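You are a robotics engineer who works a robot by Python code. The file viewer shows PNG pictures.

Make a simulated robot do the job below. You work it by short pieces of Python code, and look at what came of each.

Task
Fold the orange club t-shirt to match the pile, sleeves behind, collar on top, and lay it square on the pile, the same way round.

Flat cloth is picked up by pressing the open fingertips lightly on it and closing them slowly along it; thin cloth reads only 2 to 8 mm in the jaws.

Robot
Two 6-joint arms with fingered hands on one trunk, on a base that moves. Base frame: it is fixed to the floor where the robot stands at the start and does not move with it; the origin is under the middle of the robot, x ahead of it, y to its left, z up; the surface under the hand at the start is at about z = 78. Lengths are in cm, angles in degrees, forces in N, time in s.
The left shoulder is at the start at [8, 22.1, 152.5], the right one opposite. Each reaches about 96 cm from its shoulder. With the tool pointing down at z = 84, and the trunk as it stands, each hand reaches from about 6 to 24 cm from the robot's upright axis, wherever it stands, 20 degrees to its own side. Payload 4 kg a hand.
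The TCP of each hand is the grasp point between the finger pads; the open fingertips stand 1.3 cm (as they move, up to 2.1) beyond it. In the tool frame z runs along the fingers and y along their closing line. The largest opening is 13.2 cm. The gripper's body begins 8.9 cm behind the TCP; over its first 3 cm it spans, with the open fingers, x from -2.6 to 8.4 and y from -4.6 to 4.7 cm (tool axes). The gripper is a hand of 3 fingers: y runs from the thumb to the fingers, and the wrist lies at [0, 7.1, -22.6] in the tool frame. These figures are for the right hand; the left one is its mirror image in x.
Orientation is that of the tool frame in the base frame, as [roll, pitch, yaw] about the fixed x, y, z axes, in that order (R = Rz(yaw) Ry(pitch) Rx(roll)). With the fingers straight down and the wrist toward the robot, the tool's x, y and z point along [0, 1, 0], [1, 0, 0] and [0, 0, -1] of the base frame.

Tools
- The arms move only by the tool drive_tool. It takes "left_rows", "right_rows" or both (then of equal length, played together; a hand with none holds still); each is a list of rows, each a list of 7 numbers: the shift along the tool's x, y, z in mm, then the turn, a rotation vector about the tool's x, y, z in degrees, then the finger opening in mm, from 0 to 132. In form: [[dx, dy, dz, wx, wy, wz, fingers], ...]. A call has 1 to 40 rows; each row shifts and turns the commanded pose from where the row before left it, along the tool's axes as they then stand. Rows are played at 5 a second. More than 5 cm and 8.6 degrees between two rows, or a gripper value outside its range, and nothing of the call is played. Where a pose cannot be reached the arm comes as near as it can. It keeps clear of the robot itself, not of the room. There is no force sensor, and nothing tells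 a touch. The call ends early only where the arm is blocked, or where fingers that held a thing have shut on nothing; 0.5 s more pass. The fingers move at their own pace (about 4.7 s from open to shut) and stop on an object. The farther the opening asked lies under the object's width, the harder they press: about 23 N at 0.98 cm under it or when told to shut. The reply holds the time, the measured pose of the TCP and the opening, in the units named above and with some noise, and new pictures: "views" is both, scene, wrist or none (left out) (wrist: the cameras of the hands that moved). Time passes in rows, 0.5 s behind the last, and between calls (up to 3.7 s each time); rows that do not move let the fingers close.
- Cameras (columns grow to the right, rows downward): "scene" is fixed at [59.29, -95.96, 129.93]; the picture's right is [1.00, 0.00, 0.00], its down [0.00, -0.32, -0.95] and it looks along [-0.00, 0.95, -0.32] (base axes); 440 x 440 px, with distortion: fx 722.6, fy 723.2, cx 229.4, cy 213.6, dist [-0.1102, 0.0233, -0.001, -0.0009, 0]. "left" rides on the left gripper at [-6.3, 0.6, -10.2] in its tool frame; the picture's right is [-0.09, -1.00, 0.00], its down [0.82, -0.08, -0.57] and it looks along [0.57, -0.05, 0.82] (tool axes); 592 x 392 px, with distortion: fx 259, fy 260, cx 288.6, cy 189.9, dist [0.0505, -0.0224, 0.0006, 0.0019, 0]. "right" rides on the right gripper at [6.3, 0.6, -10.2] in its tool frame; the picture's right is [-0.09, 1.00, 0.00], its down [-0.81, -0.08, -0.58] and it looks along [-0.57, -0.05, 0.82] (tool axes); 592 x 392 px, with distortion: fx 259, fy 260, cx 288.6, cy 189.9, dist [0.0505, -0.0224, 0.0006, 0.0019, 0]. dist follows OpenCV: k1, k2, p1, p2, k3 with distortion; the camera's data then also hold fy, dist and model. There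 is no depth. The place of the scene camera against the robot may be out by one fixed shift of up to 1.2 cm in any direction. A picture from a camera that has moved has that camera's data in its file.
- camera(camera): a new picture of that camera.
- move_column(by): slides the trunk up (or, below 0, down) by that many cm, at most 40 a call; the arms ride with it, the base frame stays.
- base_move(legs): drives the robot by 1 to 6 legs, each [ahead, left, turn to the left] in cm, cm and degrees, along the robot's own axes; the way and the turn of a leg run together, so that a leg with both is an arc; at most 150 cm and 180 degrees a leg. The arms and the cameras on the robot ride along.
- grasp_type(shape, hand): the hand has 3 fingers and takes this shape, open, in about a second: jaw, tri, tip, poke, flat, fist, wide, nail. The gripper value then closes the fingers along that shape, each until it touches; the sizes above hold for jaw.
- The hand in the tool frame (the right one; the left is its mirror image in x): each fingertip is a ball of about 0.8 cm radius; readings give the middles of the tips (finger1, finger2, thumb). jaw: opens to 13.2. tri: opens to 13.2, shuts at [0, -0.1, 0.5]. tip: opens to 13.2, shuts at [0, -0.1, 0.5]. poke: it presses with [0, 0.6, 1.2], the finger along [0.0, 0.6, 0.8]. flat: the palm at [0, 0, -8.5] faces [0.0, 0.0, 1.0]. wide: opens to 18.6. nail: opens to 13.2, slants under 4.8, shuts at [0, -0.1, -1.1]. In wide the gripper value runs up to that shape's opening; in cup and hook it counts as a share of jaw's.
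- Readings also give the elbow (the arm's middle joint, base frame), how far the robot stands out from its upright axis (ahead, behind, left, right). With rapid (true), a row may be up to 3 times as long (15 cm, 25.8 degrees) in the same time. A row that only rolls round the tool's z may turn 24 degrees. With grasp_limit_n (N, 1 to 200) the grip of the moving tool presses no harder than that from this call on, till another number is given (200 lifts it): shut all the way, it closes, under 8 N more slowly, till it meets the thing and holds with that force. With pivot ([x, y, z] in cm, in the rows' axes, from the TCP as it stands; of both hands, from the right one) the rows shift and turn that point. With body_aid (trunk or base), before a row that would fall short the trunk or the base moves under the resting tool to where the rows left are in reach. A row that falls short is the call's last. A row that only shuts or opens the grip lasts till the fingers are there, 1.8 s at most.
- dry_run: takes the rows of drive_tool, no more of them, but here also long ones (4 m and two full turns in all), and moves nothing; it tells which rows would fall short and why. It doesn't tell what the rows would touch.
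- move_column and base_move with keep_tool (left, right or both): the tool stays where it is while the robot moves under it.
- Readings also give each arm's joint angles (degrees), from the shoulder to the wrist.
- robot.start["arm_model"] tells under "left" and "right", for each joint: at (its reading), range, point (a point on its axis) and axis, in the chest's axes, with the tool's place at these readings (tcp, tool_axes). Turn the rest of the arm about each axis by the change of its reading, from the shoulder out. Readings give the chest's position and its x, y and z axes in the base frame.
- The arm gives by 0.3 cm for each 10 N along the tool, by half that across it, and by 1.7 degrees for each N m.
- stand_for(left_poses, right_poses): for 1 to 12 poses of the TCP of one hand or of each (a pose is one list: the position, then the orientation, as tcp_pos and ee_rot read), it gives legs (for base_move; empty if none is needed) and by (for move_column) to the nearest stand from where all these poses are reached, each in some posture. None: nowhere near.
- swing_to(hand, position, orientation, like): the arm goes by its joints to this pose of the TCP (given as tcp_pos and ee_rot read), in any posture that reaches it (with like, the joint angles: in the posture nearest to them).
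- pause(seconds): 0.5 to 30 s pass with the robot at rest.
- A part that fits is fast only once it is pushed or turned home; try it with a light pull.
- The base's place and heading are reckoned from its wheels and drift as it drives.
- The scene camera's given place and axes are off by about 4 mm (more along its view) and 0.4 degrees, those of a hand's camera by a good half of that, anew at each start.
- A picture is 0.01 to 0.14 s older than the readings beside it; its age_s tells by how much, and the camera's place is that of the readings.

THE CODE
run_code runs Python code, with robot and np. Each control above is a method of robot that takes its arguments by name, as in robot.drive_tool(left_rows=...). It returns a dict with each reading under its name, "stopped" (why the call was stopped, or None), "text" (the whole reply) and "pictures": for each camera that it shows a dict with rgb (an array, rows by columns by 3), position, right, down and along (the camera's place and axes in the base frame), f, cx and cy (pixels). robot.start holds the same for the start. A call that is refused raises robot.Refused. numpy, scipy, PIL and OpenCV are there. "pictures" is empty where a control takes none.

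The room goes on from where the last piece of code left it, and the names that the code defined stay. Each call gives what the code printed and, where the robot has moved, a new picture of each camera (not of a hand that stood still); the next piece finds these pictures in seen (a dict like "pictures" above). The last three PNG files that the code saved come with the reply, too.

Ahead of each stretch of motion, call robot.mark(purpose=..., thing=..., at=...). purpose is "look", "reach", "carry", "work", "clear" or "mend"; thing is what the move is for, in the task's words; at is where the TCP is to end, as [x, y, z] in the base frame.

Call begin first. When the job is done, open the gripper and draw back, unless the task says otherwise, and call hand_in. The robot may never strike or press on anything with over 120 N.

Request:
begin()

```text
The code runs in /workdir/runs/start0.
time_s: 0.0
left_tcp_pos: [72.82, 22.05, 99.42]
left_ee_rot: [151.4, -0.3, 90.0]
left_gripper_width: 13.18
left_shape: jaw
left_fingertips: [[-1.16, 7.4, 0.48], [1.22, 7.44, 0.51], [0.02, -7.49, 0.35]]
left_joint angles: [-0.1, 36.6, 0.0, 56.9, -0.2, -104.6, 0.1]
left_elbow: [33.4, 22.0, 124.6]
right_tcp_pos: [65.6, -21.9, 97.76]
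right_ee_rot: [-179.9, 0.0, 89.9]
right_gripper_width: 13.18
right_shape: jaw
right_fingertips: [[1.13, 7.36, 0.52], [-1.18, 7.41, 0.47], [0.04, -7.52, 0.44]]
right_joint angles: [-0.2, 52.3, 0.0, 23.8, 0.2, -115.9, 0.2]
right_elbow: [40.0, -22.0, 132.5]
trunk travel left (down, up): [-77.7, 6.3]
robot x, y, heading: [-0.21, 0.0, -0.2]
stands out: [81.0, 29.0, 29.0, 29.0]
chest position: [0.59, 0.0, 152.46]
chest axes: [[1.0, 0.0, -0.0039], [0.0, 1.0, 0.0], [0.0039, 0.0, 1.0]]
at 0 s; pictures: scene, right, left
```

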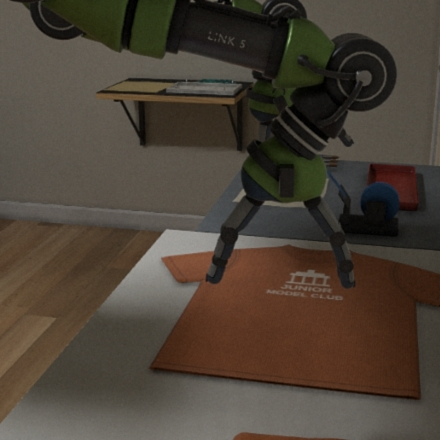

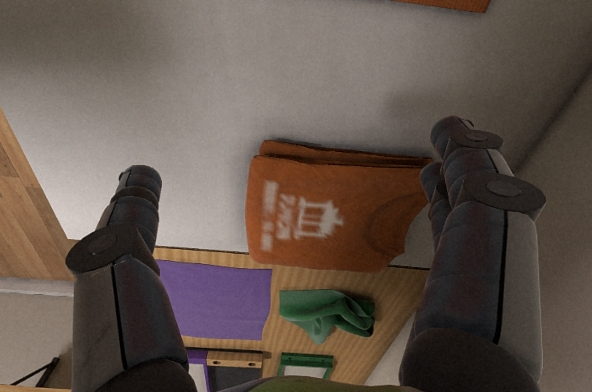

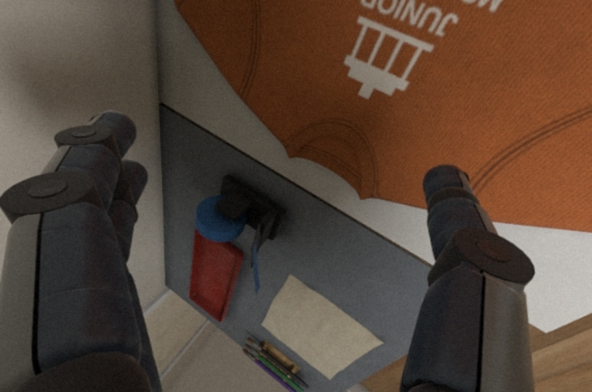

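```python
import numpy as np, cv2, os
from PIL import Image
print(robot.start.keys())
for k,v in robot.start['pictures'].items():
    print(k,{a:(b if a!='rgb' else b.shape) for a,b in v.items()})
print(robot.start['arm_model'])
print(os.getcwd(), os.listdir('.'))
for k,v in robot.start['pictures'].items():
    im=Image.fromarray(v['rgb']); s=3 if k=='scene' else 2
    im.resize((im.width*s,im.height*s),Image.LANCZOS).save(f'{k}_0.png')
```

```text
dict_keys(['stopped', 'text', 'time_s', 'left_tcp_pos', 'left_ee_rot', 'left_gripper_width', 'left_shape', 'left_fingertips', 'left_joint angles', 'left_elbow', 'right_tcp_pos', 'right_ee_rot', 'right_gripper_width', 'right_shape', 'right_fingertips', 'right_joint angles', 'right_elbow', 'trunk travel left (down, up)', 'robot x, y, heading', 'stands out', 'chest position', 'chest axes', 'pictures', 'arm_model'])
scene {'position': array([ 59.29, -95.96, 129.93]), 'right': array([1.    , 0.0031, 0.    ]), 'down': array([ 0.001 , -0.3249, -0.9457]), 'along': array([-0.0029,  0.9457, -0.3249]), 'f': 722.6, 'cx': 229.4, 'cy': 213.6, 'fy': 723.2, 'dist': array([-0.1102,  0.0233, -0.001 , -0.0009,  0.    ]), 'model': 'radial', 'age_s': 0.076, 'rgb': (440, 440, 3)}
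right {'position': array([ 66.29, -15.6 , 108.01]), 'right': array([ 9.957e-01, -9.340e-02, -8.000e-04]), 'down': array([-0.0761, -0.8152,  0.5741]), 'along': array([-0.0543, -0.5715, -0.8188]), 'f': 259.0, 'cx': 288.6, 'cy': 189.9, 'fy': 260.0, 'dist': array([ 0.0505, -0.0224,  0.0006,  0.0019,  0.    ]), 'model': 'radial', 'age_s': 0.024, 'rgb': (392, 592, 3)}
left {'position': array([ 68.49,  15.68, 108.66]), 'right': array([-0.8733, -0.0903, -0.4787]), 'down': array([-0.343 ,  0.812 ,  0.4724]), 'along': array([ 0.3461,  0.5767, -0.7401]), 'f': 259.0, 'cx': 288.6, 'cy': 189.9, 'fy': 260.0, 'dist': array([ 0.0505, -0.0224,  0.0006,  0.0019,  0.    ]), 'model': 'radial', 'age_s': 0.042, 'rgb': (392, 592, 3)}
{'left': {'at': [-0.12, 36.55, 0.0, 56.89, -0.2, -104.6, 0.1], 'range': [[-107.0, 107.0], [-66.0, 124.0], [0.0, 0.0], [2.0, 147.0], [-164.0, 164.0], [-115.0, 115.0], [-172.0, 172.0]], 'point': [[7.37, 22.08, 10.4], [7.41, 22.08, 0.04], [14.15, 22.07, -8.97], [32.9, 22.03, -27.72], [44.07, 22.01, -30.81], [67.28, 21.96, -29.32], [65.95, 21.99, -36.19]], 'axis': [[-0.0039, 0.0, 1.0], [-0.002, -1.0, 0.0], [0.0, 0.0, 0.0], [-0.002, -1.0, 0.0], [-0.998, 0.002, -0.064], [-0.0018, -1.0, -0.0035], [0.1896, -0.0038, 0.9818]], 'slides': [False, False, False, False, False, False, False], 'tcp': [72.06, 22.05, -52.48], 'tool_axes': [[0.0, 1.0, 0.0039], [0.874, -0.0019, 0.4858], [0.4859, 0.0034, -0.874]]}, 'right': {'at': [-0.15, 52.27, 0.0, 23.78, 0.16, -115.95, 0.25], 'range': [[-107.0, 107.0], [-66.0, 124.0], [0.0, 0.0], [2.0, 147.0], [-164.0, 164.0], [-115.0, 115.0], [-172.0, 172.0]], 'point': [[7.37, -22.09, 10.4], [7.41, -22.09, 0.04], [16.34, -22.06, -6.81], [39.47, -22.0, -19.78], [49.2, -21.97, -26.07], [71.79, -21.91, -31.59], [67.32, -21.91, -36.97]], 'axis': [[0.0039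, 0.0, -1.0], [0.0027, -1.0, 0.0], [0.0, 0.0, 0.0], [0.0027, -1.0, 0.0], [0.9714, 0.0026, -0.2374], [0.002, -1.0, -0.0027], [-0.6385, 0.0008, -0.7697]], 'slides': [False, False, False, False, False, False, False], 'tcp': [64.85, -21.91, -54.19], 'tool_axes': [[0.0013, 1.0, 0.0], [1.0, -0.0013, 0.0056], [0.0056, -0.0001, -1.0]]}}
/workdir/runs/start0 ['now.json', '.link', '.new', '.mark', '.shown', 'printed.txt', 'pics']
at 0 s; pictures: scene_0.png, right_0.png, left_0.png
```

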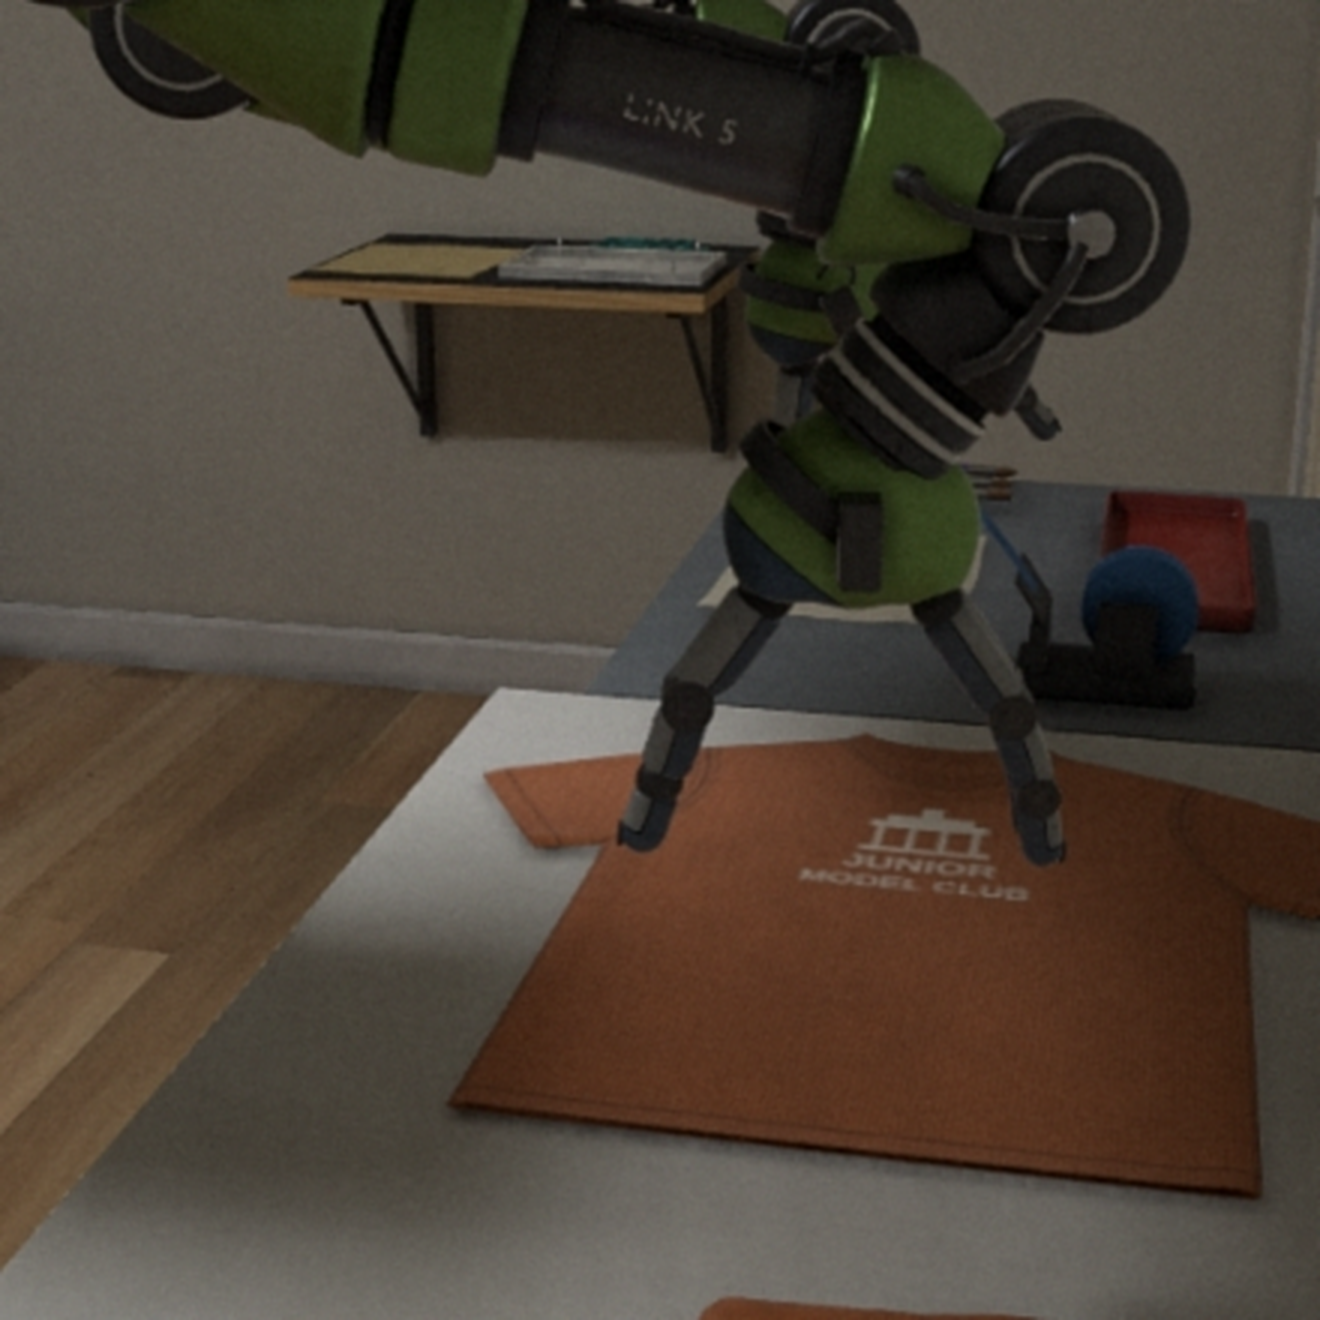

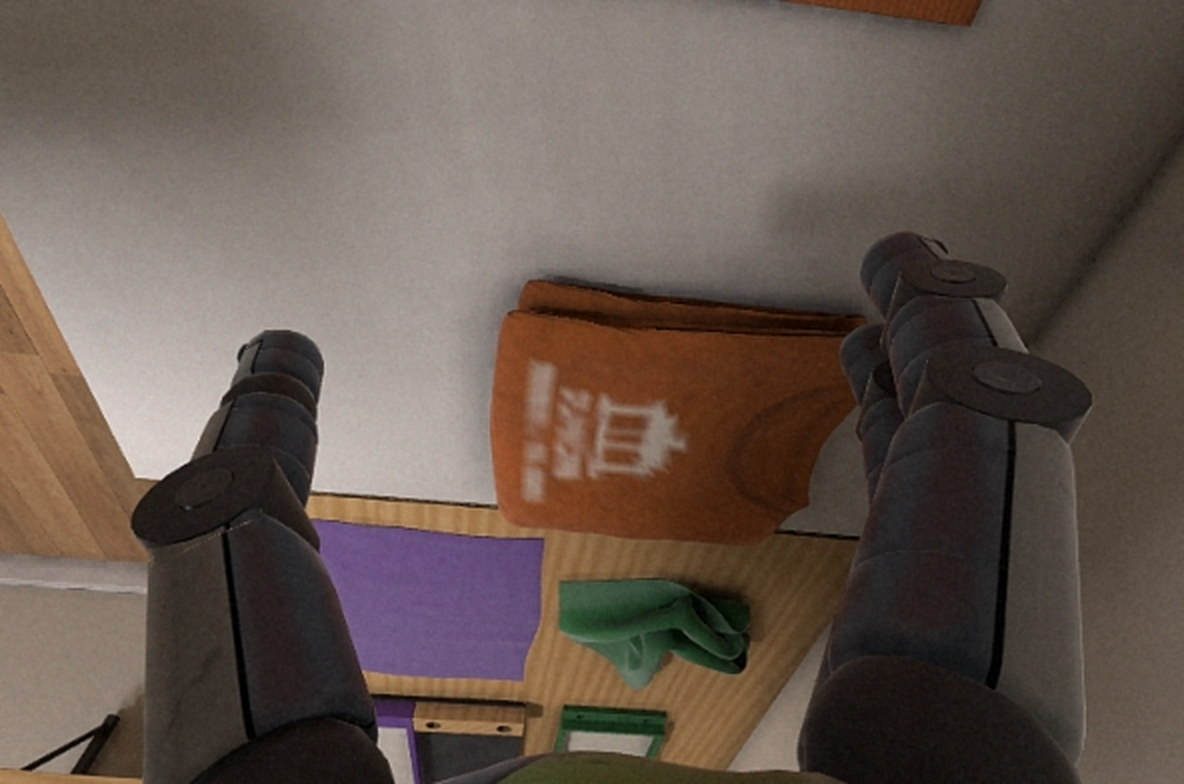

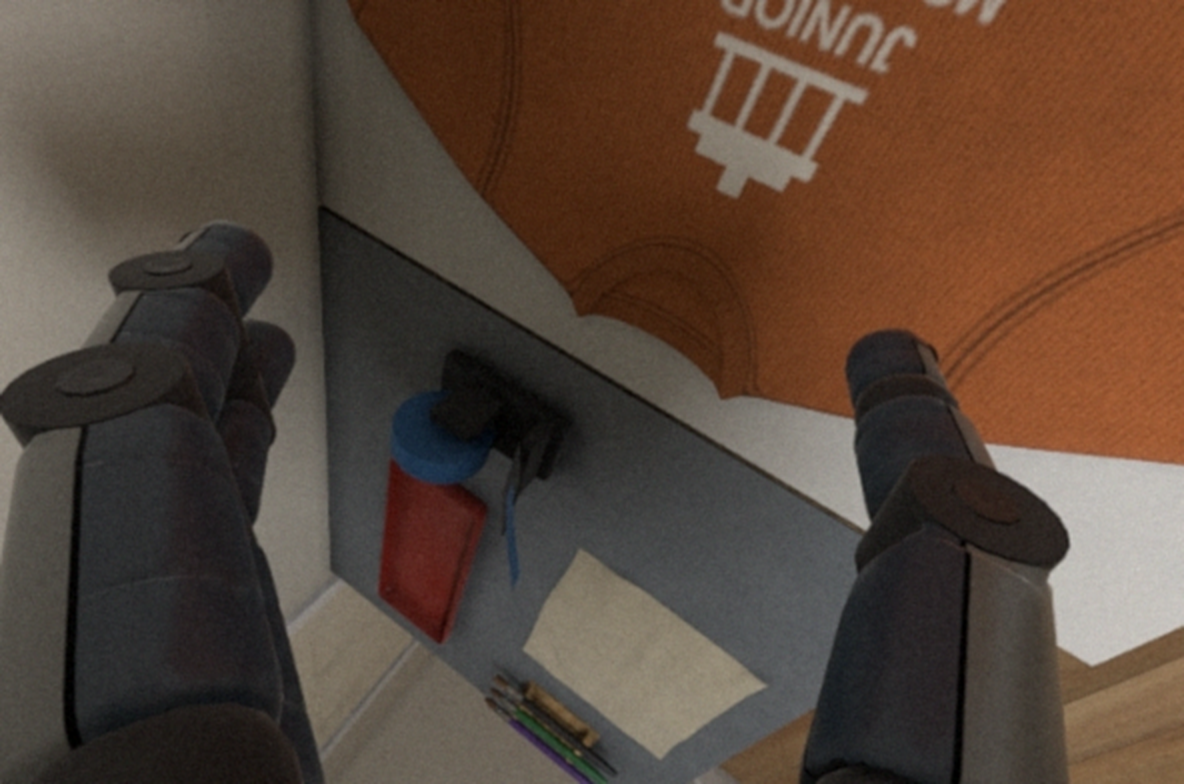

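```python
def proj(cam,P):
    P=np.asarray(P,float); d=P-cam['position']
    x=d@cam['right']; y=d@cam['down']; z=d@cam['along']
    z=np.where(z<1e-3,np.nan,z)
    x=x/z;y=y/z
    k1,k2,p1,p2,k3=cam['dist']; r2=x*x+y*y
    rad=1+k1*r2+k2*r2*r2+k3*r2**3
    xd=x*rad+2*p1*x*y+p2*(r2+2*x*x); yd=y*rad+p1*(r2+2*y*y)+2*p2*x*y
    bad=r2>(2.6 if cam['f']<400 else 0.5)
    u=cam['f']*xd+cam['cx']; v=cam['fy']*yd+cam['cy']
    u=np.where(bad,np.nan,u);v=np.where(bad,np.nan,v)
    return np.stack([u,v],-1)
def ray(cam,uv):
    K=np.array([[cam['f'],0,cam['cx']],[0,cam['fy'],cam['cy']],[0,0,1]])
    p=cv2.undistortPointsIter(np.array(uv,float).reshape(-1,1,2),K,np.array(cam['dist']),None,None,(3,100,1e-9)).reshape(-1,2)
    d=p[:,:1]*cam['right']+p[:,1:]*cam['down']+cam['along']
    return d/np.linalg.norm(d,axis=1,keepdims=True)
def bp(cam,uv,z=78):
    d=ray(cam,uv); t=(z-cam['position'][2])/d[:,2]
    return (cam['position']+d*t[:,None])
def tri(obs):
    A=np.zeros((3,3));b=np.zeros(3)
    for c,uv in obs:
        d=ray(c,uv)[0]; M=np.eye(3)-np.outer(d,d); A+=M;b+=M@c['position']
    P=np.linalg.solve(A,b)
    return P,[np.round(proj(c,P)-np.array(uv),1) for c,uv in obs]
def ortho(cam,z=78,xr=(30,110),yr=(-65,55),s=10,grid=True,gain=1.0):
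    # picture: up = +x, left = +y
    xs=np.arange(xr[1],xr[0],-1/s); ys=np.arange(yr[1],yr[0],-1/s)
    X,Y=np.meshgrid(xs,ys,indexing='ij')
    uv=proj(cam,np.stack([X,Y,np.full_like(X,z)],-1))
    uv=np.nan_to_num(uv,nan=-10).astype(np.float32)
    im=cv2.remap(cam['rgb'],uv[...,0],uv[...,1],cv2.INTER_CUBIC)
    im=np.clip(im*gain,0,255).astype(np.uint8)
    if grid:
        im=im.copy()
        for x in range(int(np.ceil(xr[0]/10)*10),int(xr[1])+1,10):
            r=int((xr[1]-x)*s); 
            ov=im.copy(); cv2.line(ov,(0,r),(im.shape[1],r),(0,255,255),1); im=cv2.addWeighted(ov,.4,im,.6,0); cv2.putText(im,f'x{x}',(2,r-2),0,0.45,(255,255,0),1)
        for y in range(int(np.ceil(yr[0]/10)*10),int(yr[1])+1,10):
            c=int((yr[1]-y)*s); 
            ov=im.copy(); cv2.line(ov,(c,0),(c,im.shape[0]),(0,255,255),1); im=cv2.addWeighted(ov,.4,im,.6,0); cv2.putText(im,f'y{y}',(c+2,12),0,0.45,(255,255,0),1)
    return im
P0=robot.start['pictures']
for k in P0: Image.fromarray(ortho(P0[k],gain=1.5)).save(f'o_{k}.png')
```

```text
at 0 s; pictures: o_scene.png, o_right.png, o_left.png
```

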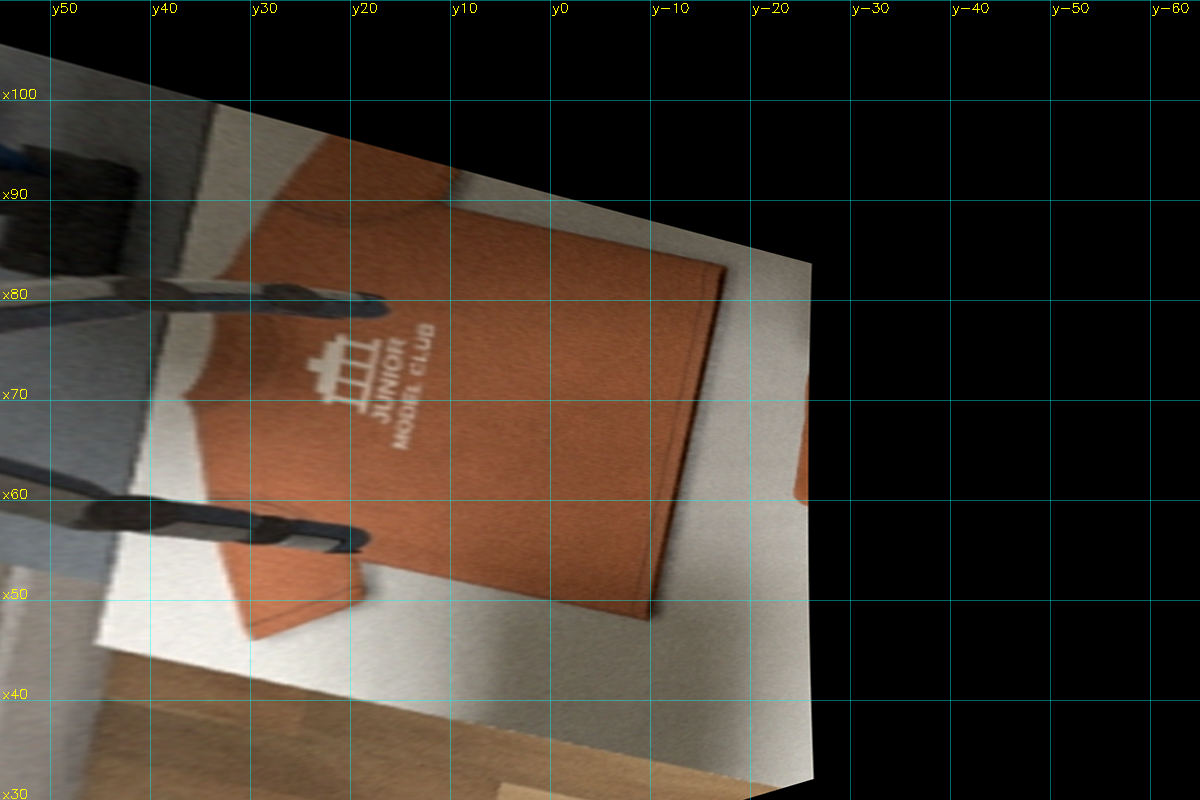

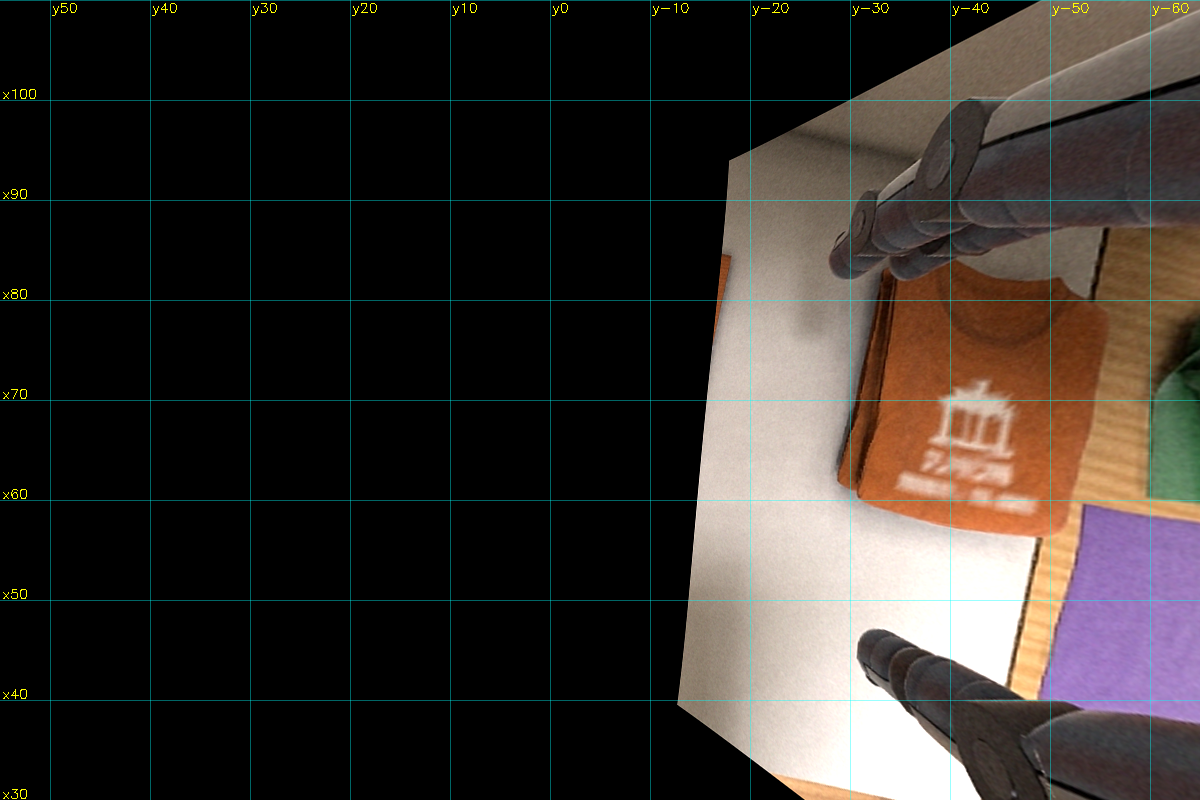

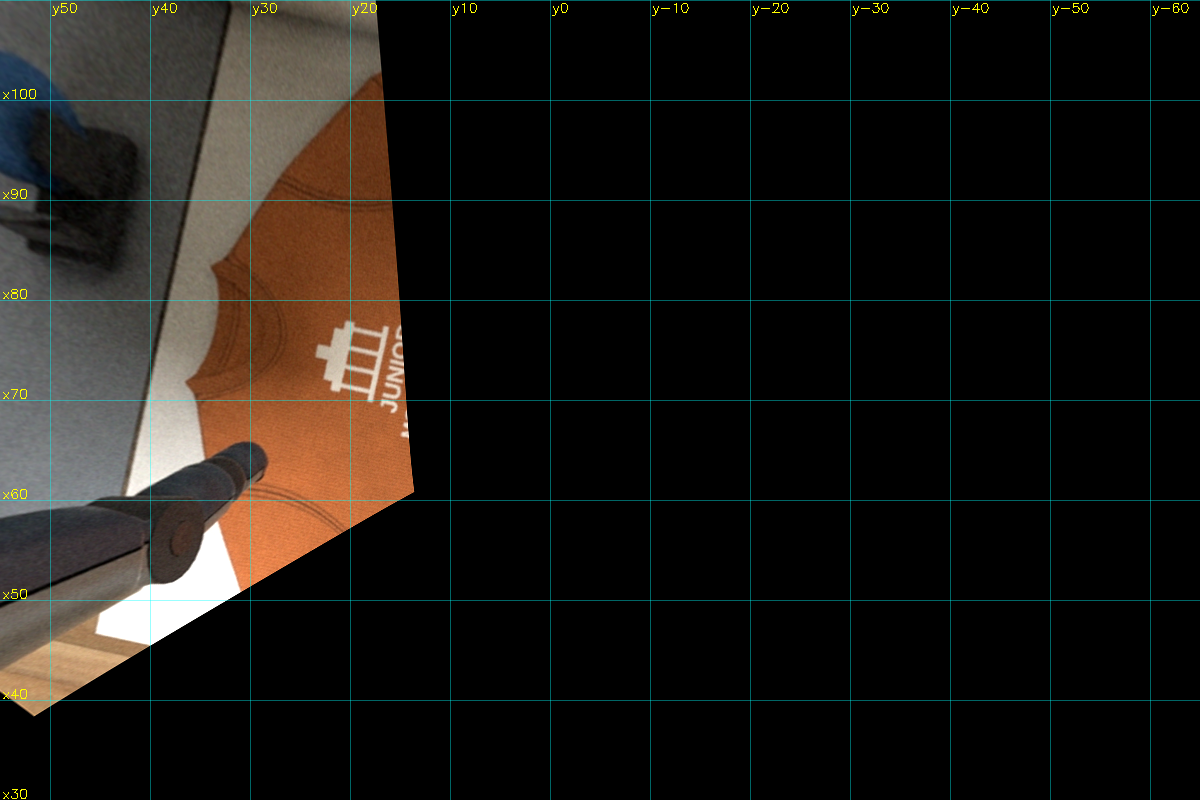

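```python
print(os.cpu_count())
def snap(name,n=4):
    ims=[]
    for i in range(n):
        r=robot.camera(camera=name); c=r['pictures'][name]; ims.append(c['rgb'].astype(float))
    c=dict(c); c['rgb']=np.clip(np.mean(ims,0),0,255).astype(np.uint8)
    global last; last=r
    return c
A0={k:snap(k,6) for k in ['scene','left','right']}
print(last['text'])
def crop(cam,box,s,name,gain=1.5):
    x0,y0,x1,y1=box
    im=np.clip(cam['rgb'][y0:y1,x0:x1]*gain,0,255).astype(np.uint8)
    im=cv2.resize(im,None,fx=s,fy=s,interpolation=cv2.INTER_CUBIC)
    Image.fromarray(im).save(name)
crop(A0['right'],(230,120,450,290),6,'c1.png',1.7)
crop(A0['scene'],(130,220,440,440),4,'c2.png',1.7)
crop(A0['left'],(160,0,480,230),4,'c3.png',1.7)
```

```text
2
taken
at 0 s; pictures: c1.png, c2.png, c3.png
```

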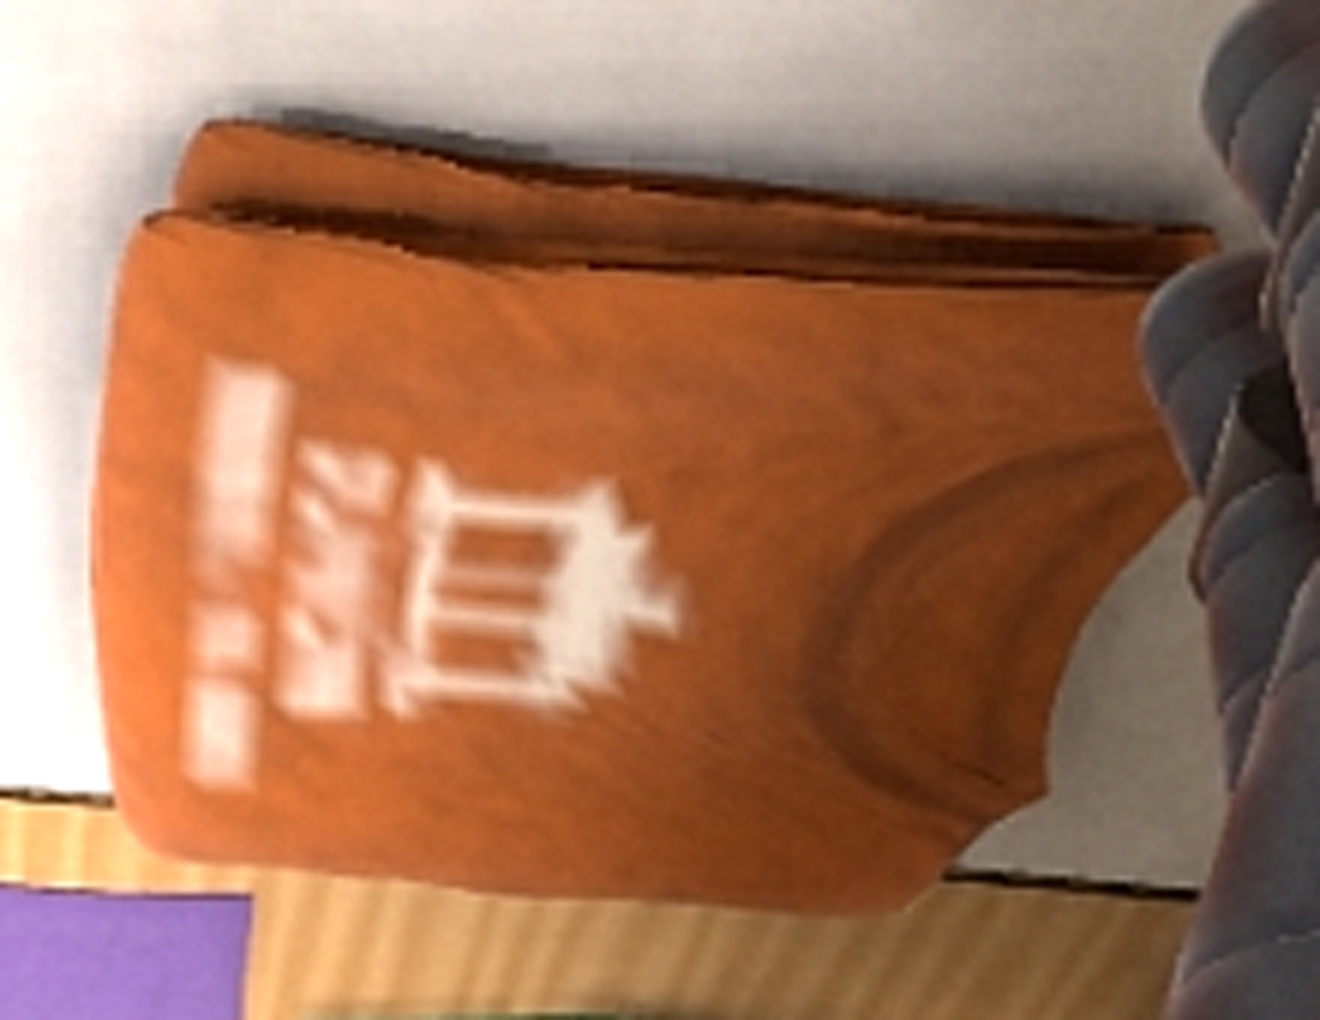

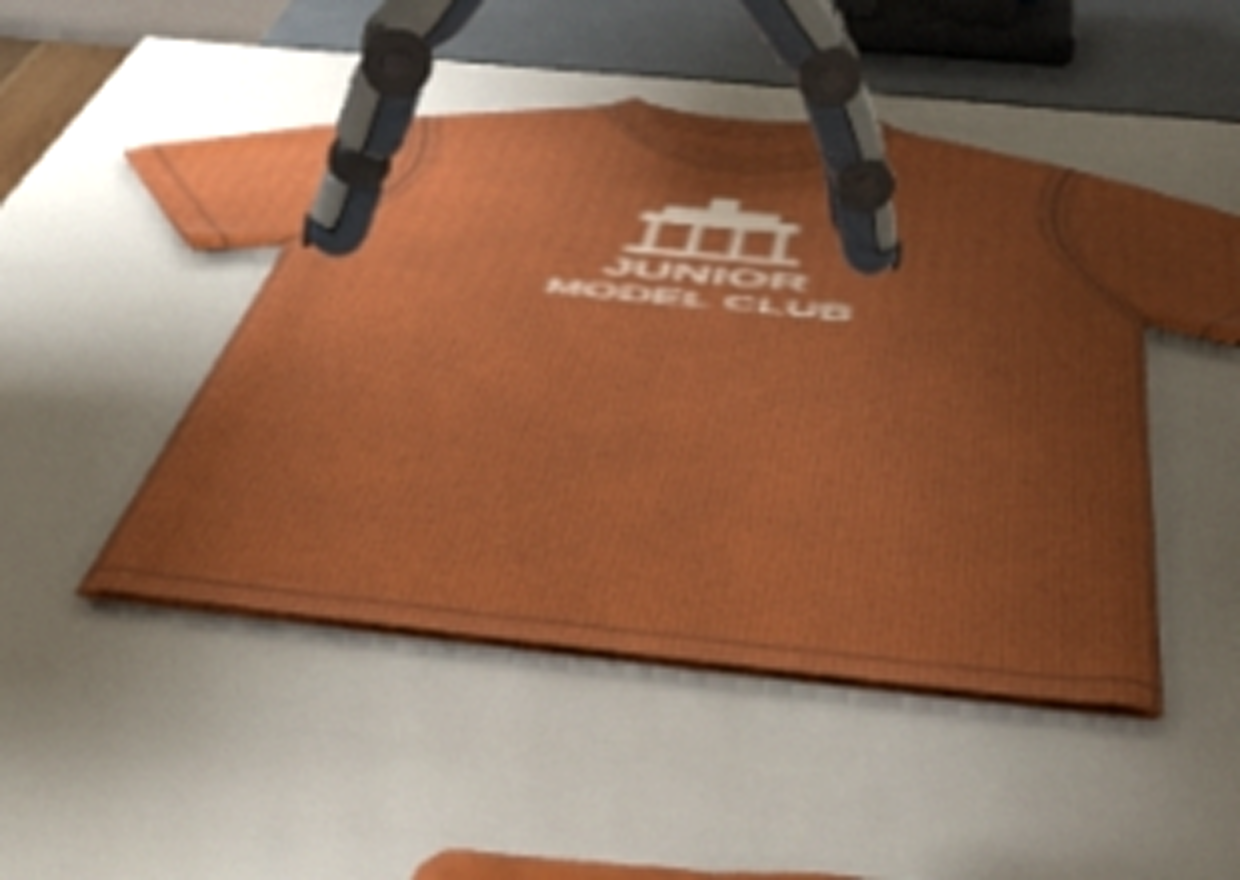

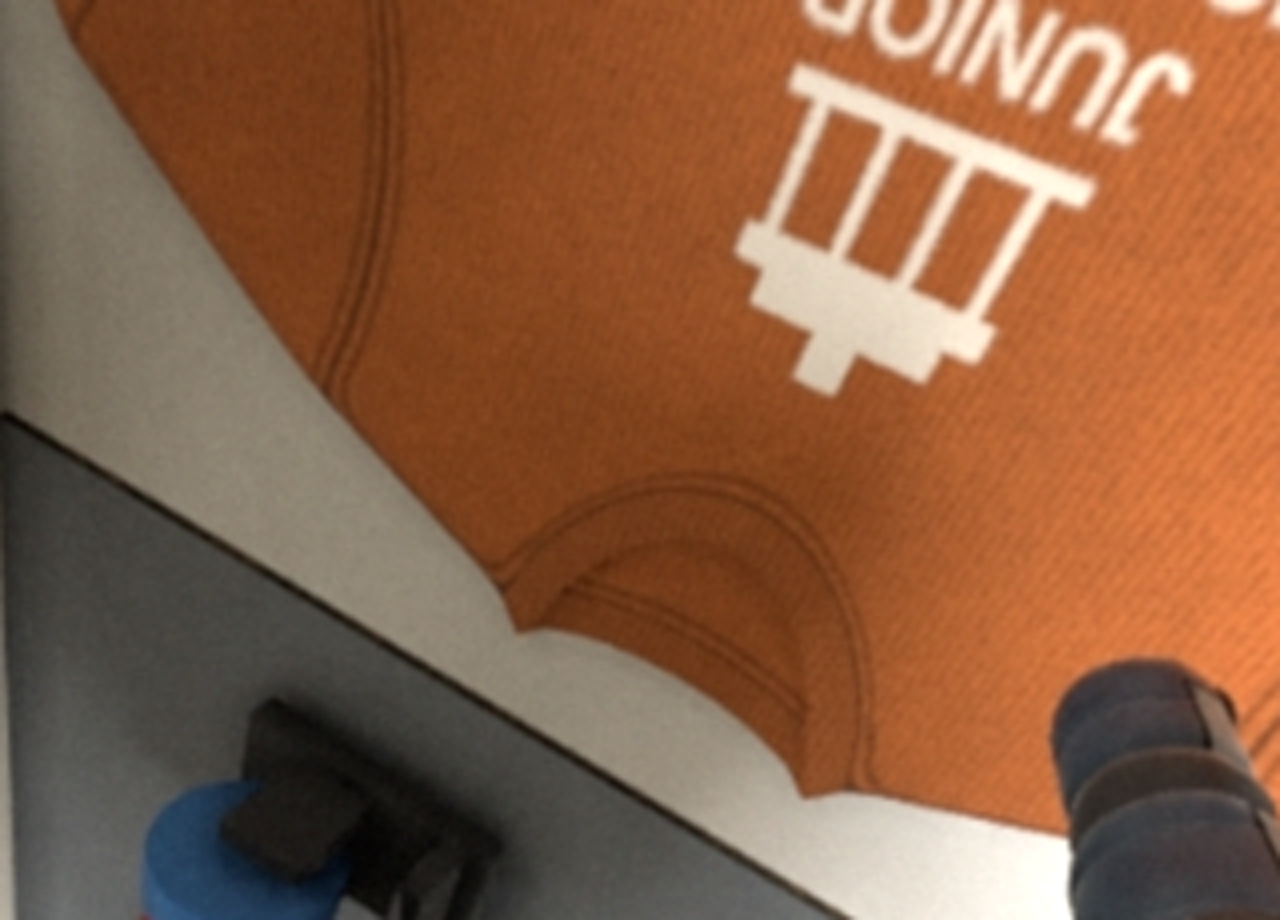

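```python
def px(box,s,p): return (box[0]+(p[0]+.5)/s-.5, box[1]+(p[1]+.5)/s-.5)
S=A0['scene'];L=A0['left'];R=A0['right']
bs=(130,220);bl=(160,0);br=(230,120)
pairs={'collar near':((637,98),(808,797)),'logo base near':((622,251),(1095,185)),'logo base far':((800,266),(795,65)),'logo top':((727,199),(815,388))}
for k,(a,b) in pairs.items():
    print(k,tri([(S,px(bs,4,a)),(L,px(bl,4,b))]))
print('tablecorner',tri([(S,px(bs,4,(143,37))),(L,px((0,0),2,(1092,665)))]))
print('hem far',tri([(S,px(bs,4,(1160,706))),(R,px((0,0),2,(972,24)))]))
print('pile corner',tri([(S,px(bs,4,(437,853))),(R,px(br,6,(150,225)))]))
th=np.radians(-12.4)
U=np.array([np.cos(th),np.sin(th),0]);V=np.array([-np.sin(th),np.cos(th),0])
def uv(P): P=np.asarray(P,float); return np.stack([P@U,P@V,P[...,2]],-1)
def xyz(u,v,z): return u*U+v*V+np.array([0,0,z])
for n,p in {'hem near':(78,591),'hem far':(1160,706),'armpit far':(1143,322),'sl near top':(124,152),'sl near bot':(193,245),'collar':(637,98),'tc':(143,37),'t2':(0,205),'t3':(1240,122)}.items():
    print(n,uv(bp(S,px(bs,4,p),78.4 if n[0]!='t' else 78)).round(1))
for n,p in {'collar near':(808,797),'collar far':(520,632),'sh far':(335,400),'sl far':(75,45),'tc':(5,412),'t2':(850,918)}.items():
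    print('L',n,uv(bp(L,px(bl,4,p),78.4 if n[0]!='t' else 78)).round(1))
print('R hem',uv(bp(R,px((0,0),2,(972,24)),78.4)).round(1),uv(bp(R,px((0,0),2,(790,1)),78.4)).round(1))
print('R table',uv(bp(R,[(67,239),(0,106),(160,246),(420,268),(591,66),(520,167)],78)).round(1))
for z in (80,81,82,83):
  print(z,[uv(bp(R,px(br,6,p),z))[0,:2].round(1).tolist() for p in [(150,225),(92,560),(150,850),(900,912),(1047,797),(1140,290),(600,280),(212,358),(187,785),(685,612),(805,665)]])
```

```text
collar near (array([71.11816044, 36.24582347, 78.20630428]), [array([ 2.8, -0.1]), array([3.9, 1.5])])
logo base near (array([69.19665563, 17.83554172, 78.32030916]), [array([ 3.8, -0. ]), array([7.4, 1.5])])
logo base far (array([76.61892592, 16.19364165, 78.50865087]), [array([ 3.4, -0.9]), array([6.2, 0.8])])
logo top (array([74.21373348, 23.24506687, 78.51407377]), [array([ 3.2, -0.5]), array([5.3, 1. ])])
tablecorner (array([45.69879923, 46.48000984, 77.26161622]), [array([1.5, 1.5]), array([3.1, 3.7])])
hem far (array([ 83.5462487 , -17.97917404,  78.87721916]), [array([ 2.7, -1.5]), array([-5.2,  0.8])])
pile corner (array([ 60.583692  , -29.23859751,  81.34638929]), [array([4.1, 0.7]), array([-4. ,  0.2])])
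hem near [[49.2  0.2 78.4]]
hem far [[85.2  0.7 78.4]]
armpit far [[85.1 29.4 78.4]]
sl near top [[38.8 37.9 78.4]]
sl near bot [[45.  28.5 78.4]]
collar [[61.2 50.  78.4]]
tc [[34.7 54.1 78. ]]
t2 [[35.  31.7 78. ]]
t3 [[90.3 54.1 78. ]]
L collar near [[62.2 50.6 78.4]]
L collar far [[73.9 50.7 78.4]]
L sh far [[83.3 46.2 78.4]]
L sl far [[95.5 39.4 78.4]]
L tc [[100.   54.7  78. ]]
L t2 [[58.7 54.5 78. ]]
R hem [[86.2  0.5 78.4]] [[77.6  0.4 78.4]]
R table [[ 36.7 -35.6  78. ]
 [ 36.7 -14.4  78. ]
 [ 51.  -35.6  78. ]
 [ 95.5 -35.6  78. ]
 [ 99.8  -2.5  78. ]
 [ 99.9 -14.6  78. ]]
80 [[65.8, -16.2], [64.9, -25.2], [66.7, -35.2], [87.6, -35.1], [89.8, -30.1], [86.1, -15.2], [75.1, -16.3], [67.3, -19.2], [67.5, -32.5], [79.0, -25.0], [82.3, -26.3]]
81 [[65.9, -15.7], [65.0, -24.3], [66.8, -34.0], [86.9, -33.9], [89.0, -29.0], [85.4, -14.7], [74.8, -15.8], [67.3, -18.6], [67.6, -31.4], [78.6, -24.2], [81.8, -25.4]]
82 [[66.0, -15.1], [65.1, -23.4], [66.8, -32.7], [86.2, -32.6], [88.3, -28.0], [84.8, -14.2], [74.6, -15.2], [67.3, -17.9], [67.6, -30.3], [78.2, -23.3], [81.3, -24.5]]
83 [[66.0, -14.6], [65.2, -22.6], [66.9, -31.5], [85.5, -31.4], [87.5, -27.0], [84.1, -13.7], [74.3, -14.7], [67.3, -17.3], [67.6, -29.1], [77.9, -22.4], [80.8, -23.6]]
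at 0 s; pictures: none, as the robot has not moved
```

```python
from scipy.spatial.transform import Rotation as Rot, Slerp
import shutil
print(shutil.which('gcc'),shutil.which('cc'))
AM=robot.start['arm_model']
JI=[0,1,3,4,5,6]
def rodr(a,t):
    K=np.array([[0,-a[2],a[1]],[a[2],0,-a[0]],[-a[1],a[0],0]])
    return np.eye(3)+np.sin(t)*K+(1-np.cos(t))*K@K
ARM={}
for h in AM:
    m=AM[h]; ax=np.array(m['axis'],float)[JI]; ax/=np.linalg.norm(ax,axis=1,keepdims=True)
    R0=np.array(m['tool_axes'],float).T
    u_,_,vt=np.linalg.svd(R0);R0=u_@vt
    ARM[h]=dict(ax=ax,pt=np.array(m['point'],float)[JI],at=np.array(m['at'])[JI],rng=np.array(m['range'])[JI],p0=np.array(m['tcp']),R0=R0)
def fk(h,q,full=False):
    a=ARM[h]; Rr=np.eye(3);t=np.zeros(3);axs=[];pts=[]
    for i in range(6):
        axs.append(Rr@a['ax'][i]);pts.append(Rr@a['pt'][i]+t)
        Ri=rodr(a['ax'][i],np.radians(q[i]-a['at'][i]))
        t=t+Rr@(a['pt'][i]-Ri@a['pt'][i]);Rr=Rr@Ri
    p=Rr@a['p0']+t;Rt=Rr@a['R0']
    return (p,Rt,np.array(axs),np.array(pts)) if full else (p,Rt)
def ik(h,p,Rt,q0,it=60):
    q=np.array(q0,float);rng=ARM[h]['rng']
    for k in range(it):
        pp,RR,axs,pts=fk(h,q,True)
        e=np.r_[p-pp,20*Rot.from_matrix(Rt@RR.T).as_rotvec()]
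        if np.linalg.norm(e)<0.02:break
        J=np.vstack([np.cross(axs,pp-pts).T,20*axs.T])
        dq=np.linalg.solve(J.T@J+1.0*np.eye(6),J.T@e)
        dq=np.degrees(dq);dq*=min(1,25/np.abs(dq).max())
        q=np.clip(q+dq,rng[:,0],rng[:,1])
    return q,np.linalg.norm(e)
def to_chest(p,Rt,st):
    # st: robot x,y,heading, chest z
    Rz=rodr([0,0,1],np.radians(st[2]))
    return Rz.T@(p-np.array([st[0],st[1],st[3]]))-np.array([0.8,0,0]), Rz.T@Rt
def allik(h,p,Rt,st,n=24,seed=0):
    pc,Rc=to_chest(p,Rt,st);rs=np.random.RandomState(seed);rng=ARM[h]['rng'];sol=[]
    for k in range(n):
        q0=rng[:,0]+rs.rand(6)*(rng[:,1]-rng[:,0]);q0[:3]=[0,30,60]
        q,e=ik(h,pc,Rc,q0)
        if e<0.1 and not any(np.abs(q-s).max()<3 for s in sol): sol.append(q)
    return sol
def Rtool(yang,tilt=0,tdir=0):
    # tool z down; tool y at yang deg from table u; then lean so that fingers point toward direction tdir (deg from u) by tilt
    a=th+np.radians(yang); y=np.array([np.cos(a),np.sin(a),0]);z=np.array([0,0,-1.]);x=np.cross(y,z)
    b=th+np.radians(tdir); d=np.array([np.cos(b),np.sin(b),0])
    return rodr(np.cross(z,d),np.radians(tilt))@np.stack([x,y,z],1)
for h in ARM: print(h,fk(h,ARM[h]['at']))
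np.set_printoptions(suppress=True,linewidth=160,precision=2)
for cz in (152,135,120):
  for ya in (0,90,180,-90):
    for h,pt in (('left',(59,46,80)),('right',(59,3,80))):
        print(cz,ya,h,[s.round(0).tolist() for s in allik(h,xyz(*pt),Rtool(ya),(0,0,0,cz),12)])
```

```text
None None
left (array([ 72.06,  22.05, -52.48]), array([[ 4.44030262e-06,  8.74032234e-01,  4.85867938e-01],
       [ 9.99992405e-01, -1.89756049e-03,  3.40439991e-03],
       [ 3.89751906e-03,  4.85864233e-01, -8.74025604e-01]]))
right (array([ 64.85, -21.91, -54.19]), array([[ 1.30025851e-03,  9.99983475e-01,  5.59990745e-03],
       [ 9.99999154e-01, -1.29997852e-03, -5.36394966e-05],
       [-4.63588508e-05,  5.59997246e-03, -9.99984319e-01]]))
152 0 left []
152 0 right []
152 90 left []
152 90 right []
152 180 left []
152 180 right [[-18.0, 16.0, 55.0, 150.0, 40.0, 49.0], [-18.0, 16.0, 55.0, -30.0, -40.0, -131.0]]
152 -90 left []
152 -90 right [[-6.0, 24.0, 43.0, 44.0, -61.0, 89.0], [-6.0, 24.0, 43.0, -136.0, 61.0, -91.0]]
135 0 left []
135 0 right []
135 90 left [[16.0, 47.0, 32.0, 35.0, -99.0, 61.0], [16.0, 47.0, 32.0, -145.0, 99.0, -119.0]]
135 90 right [[-21.0, 27.0, 67.0, -36.0, -114.0, -67.0], [-20.0, 27.0, 67.0, 144.0, 114.0, 113.0]]
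135 180 left [[13.0, 25.0, 71.0, 18.0, -60.0, 151.0], [13.0, 25.0, 71.0, -162.0, 60.0, -29.0]]
135 180 right [[-18.0, 11.0, 91.0, 160.0, 68.0, 32.0], [-18.0, 11.0, 91.0, -20.0, -68.0, -148.0]]
135 -90 left [[3.0, 33.0, 58.0, 141.0, 81.0, 77.0], [3.0, 33.0, 58.0, -39.0, -81.0, -103.0]]
135 -90 right [[-6.0, 17.0, 83.0, 38.0, -86.0, 111.0], [-6.0, 17.0, 83.0, -142.0, 86.0, -69.0]]
120 0 left []
120 0 right []
120 90 left []
120 90 right []
120 180 left [[13.0, 29.0, 89.0, 16.0, -82.0, 158.0], [13.0, 29.0, 89.0, -164.0, 82.0, -22.0]]
120 180 right [[-18.0, 18.0, 108.0, 161.0, 90.0, 24.0], [-18.0, 18.0, 108.0, -19.0, -90.0, -156.0]]
120 -90 left [[3.0, 36.0, 78.0, 141.0, 99.0, 63.0], [3.0, 36.0, 78.0, -39.0, -99.0, -117.0]]
120 -90 right [[-6.0, 23.0, 100.0, 39.0, -104.0, 125.0], [-6.0, 23.0, 100.0, -141.0, 104.0, -55.0]]
at 0 s; pictures: none, as the robot has not moved
```

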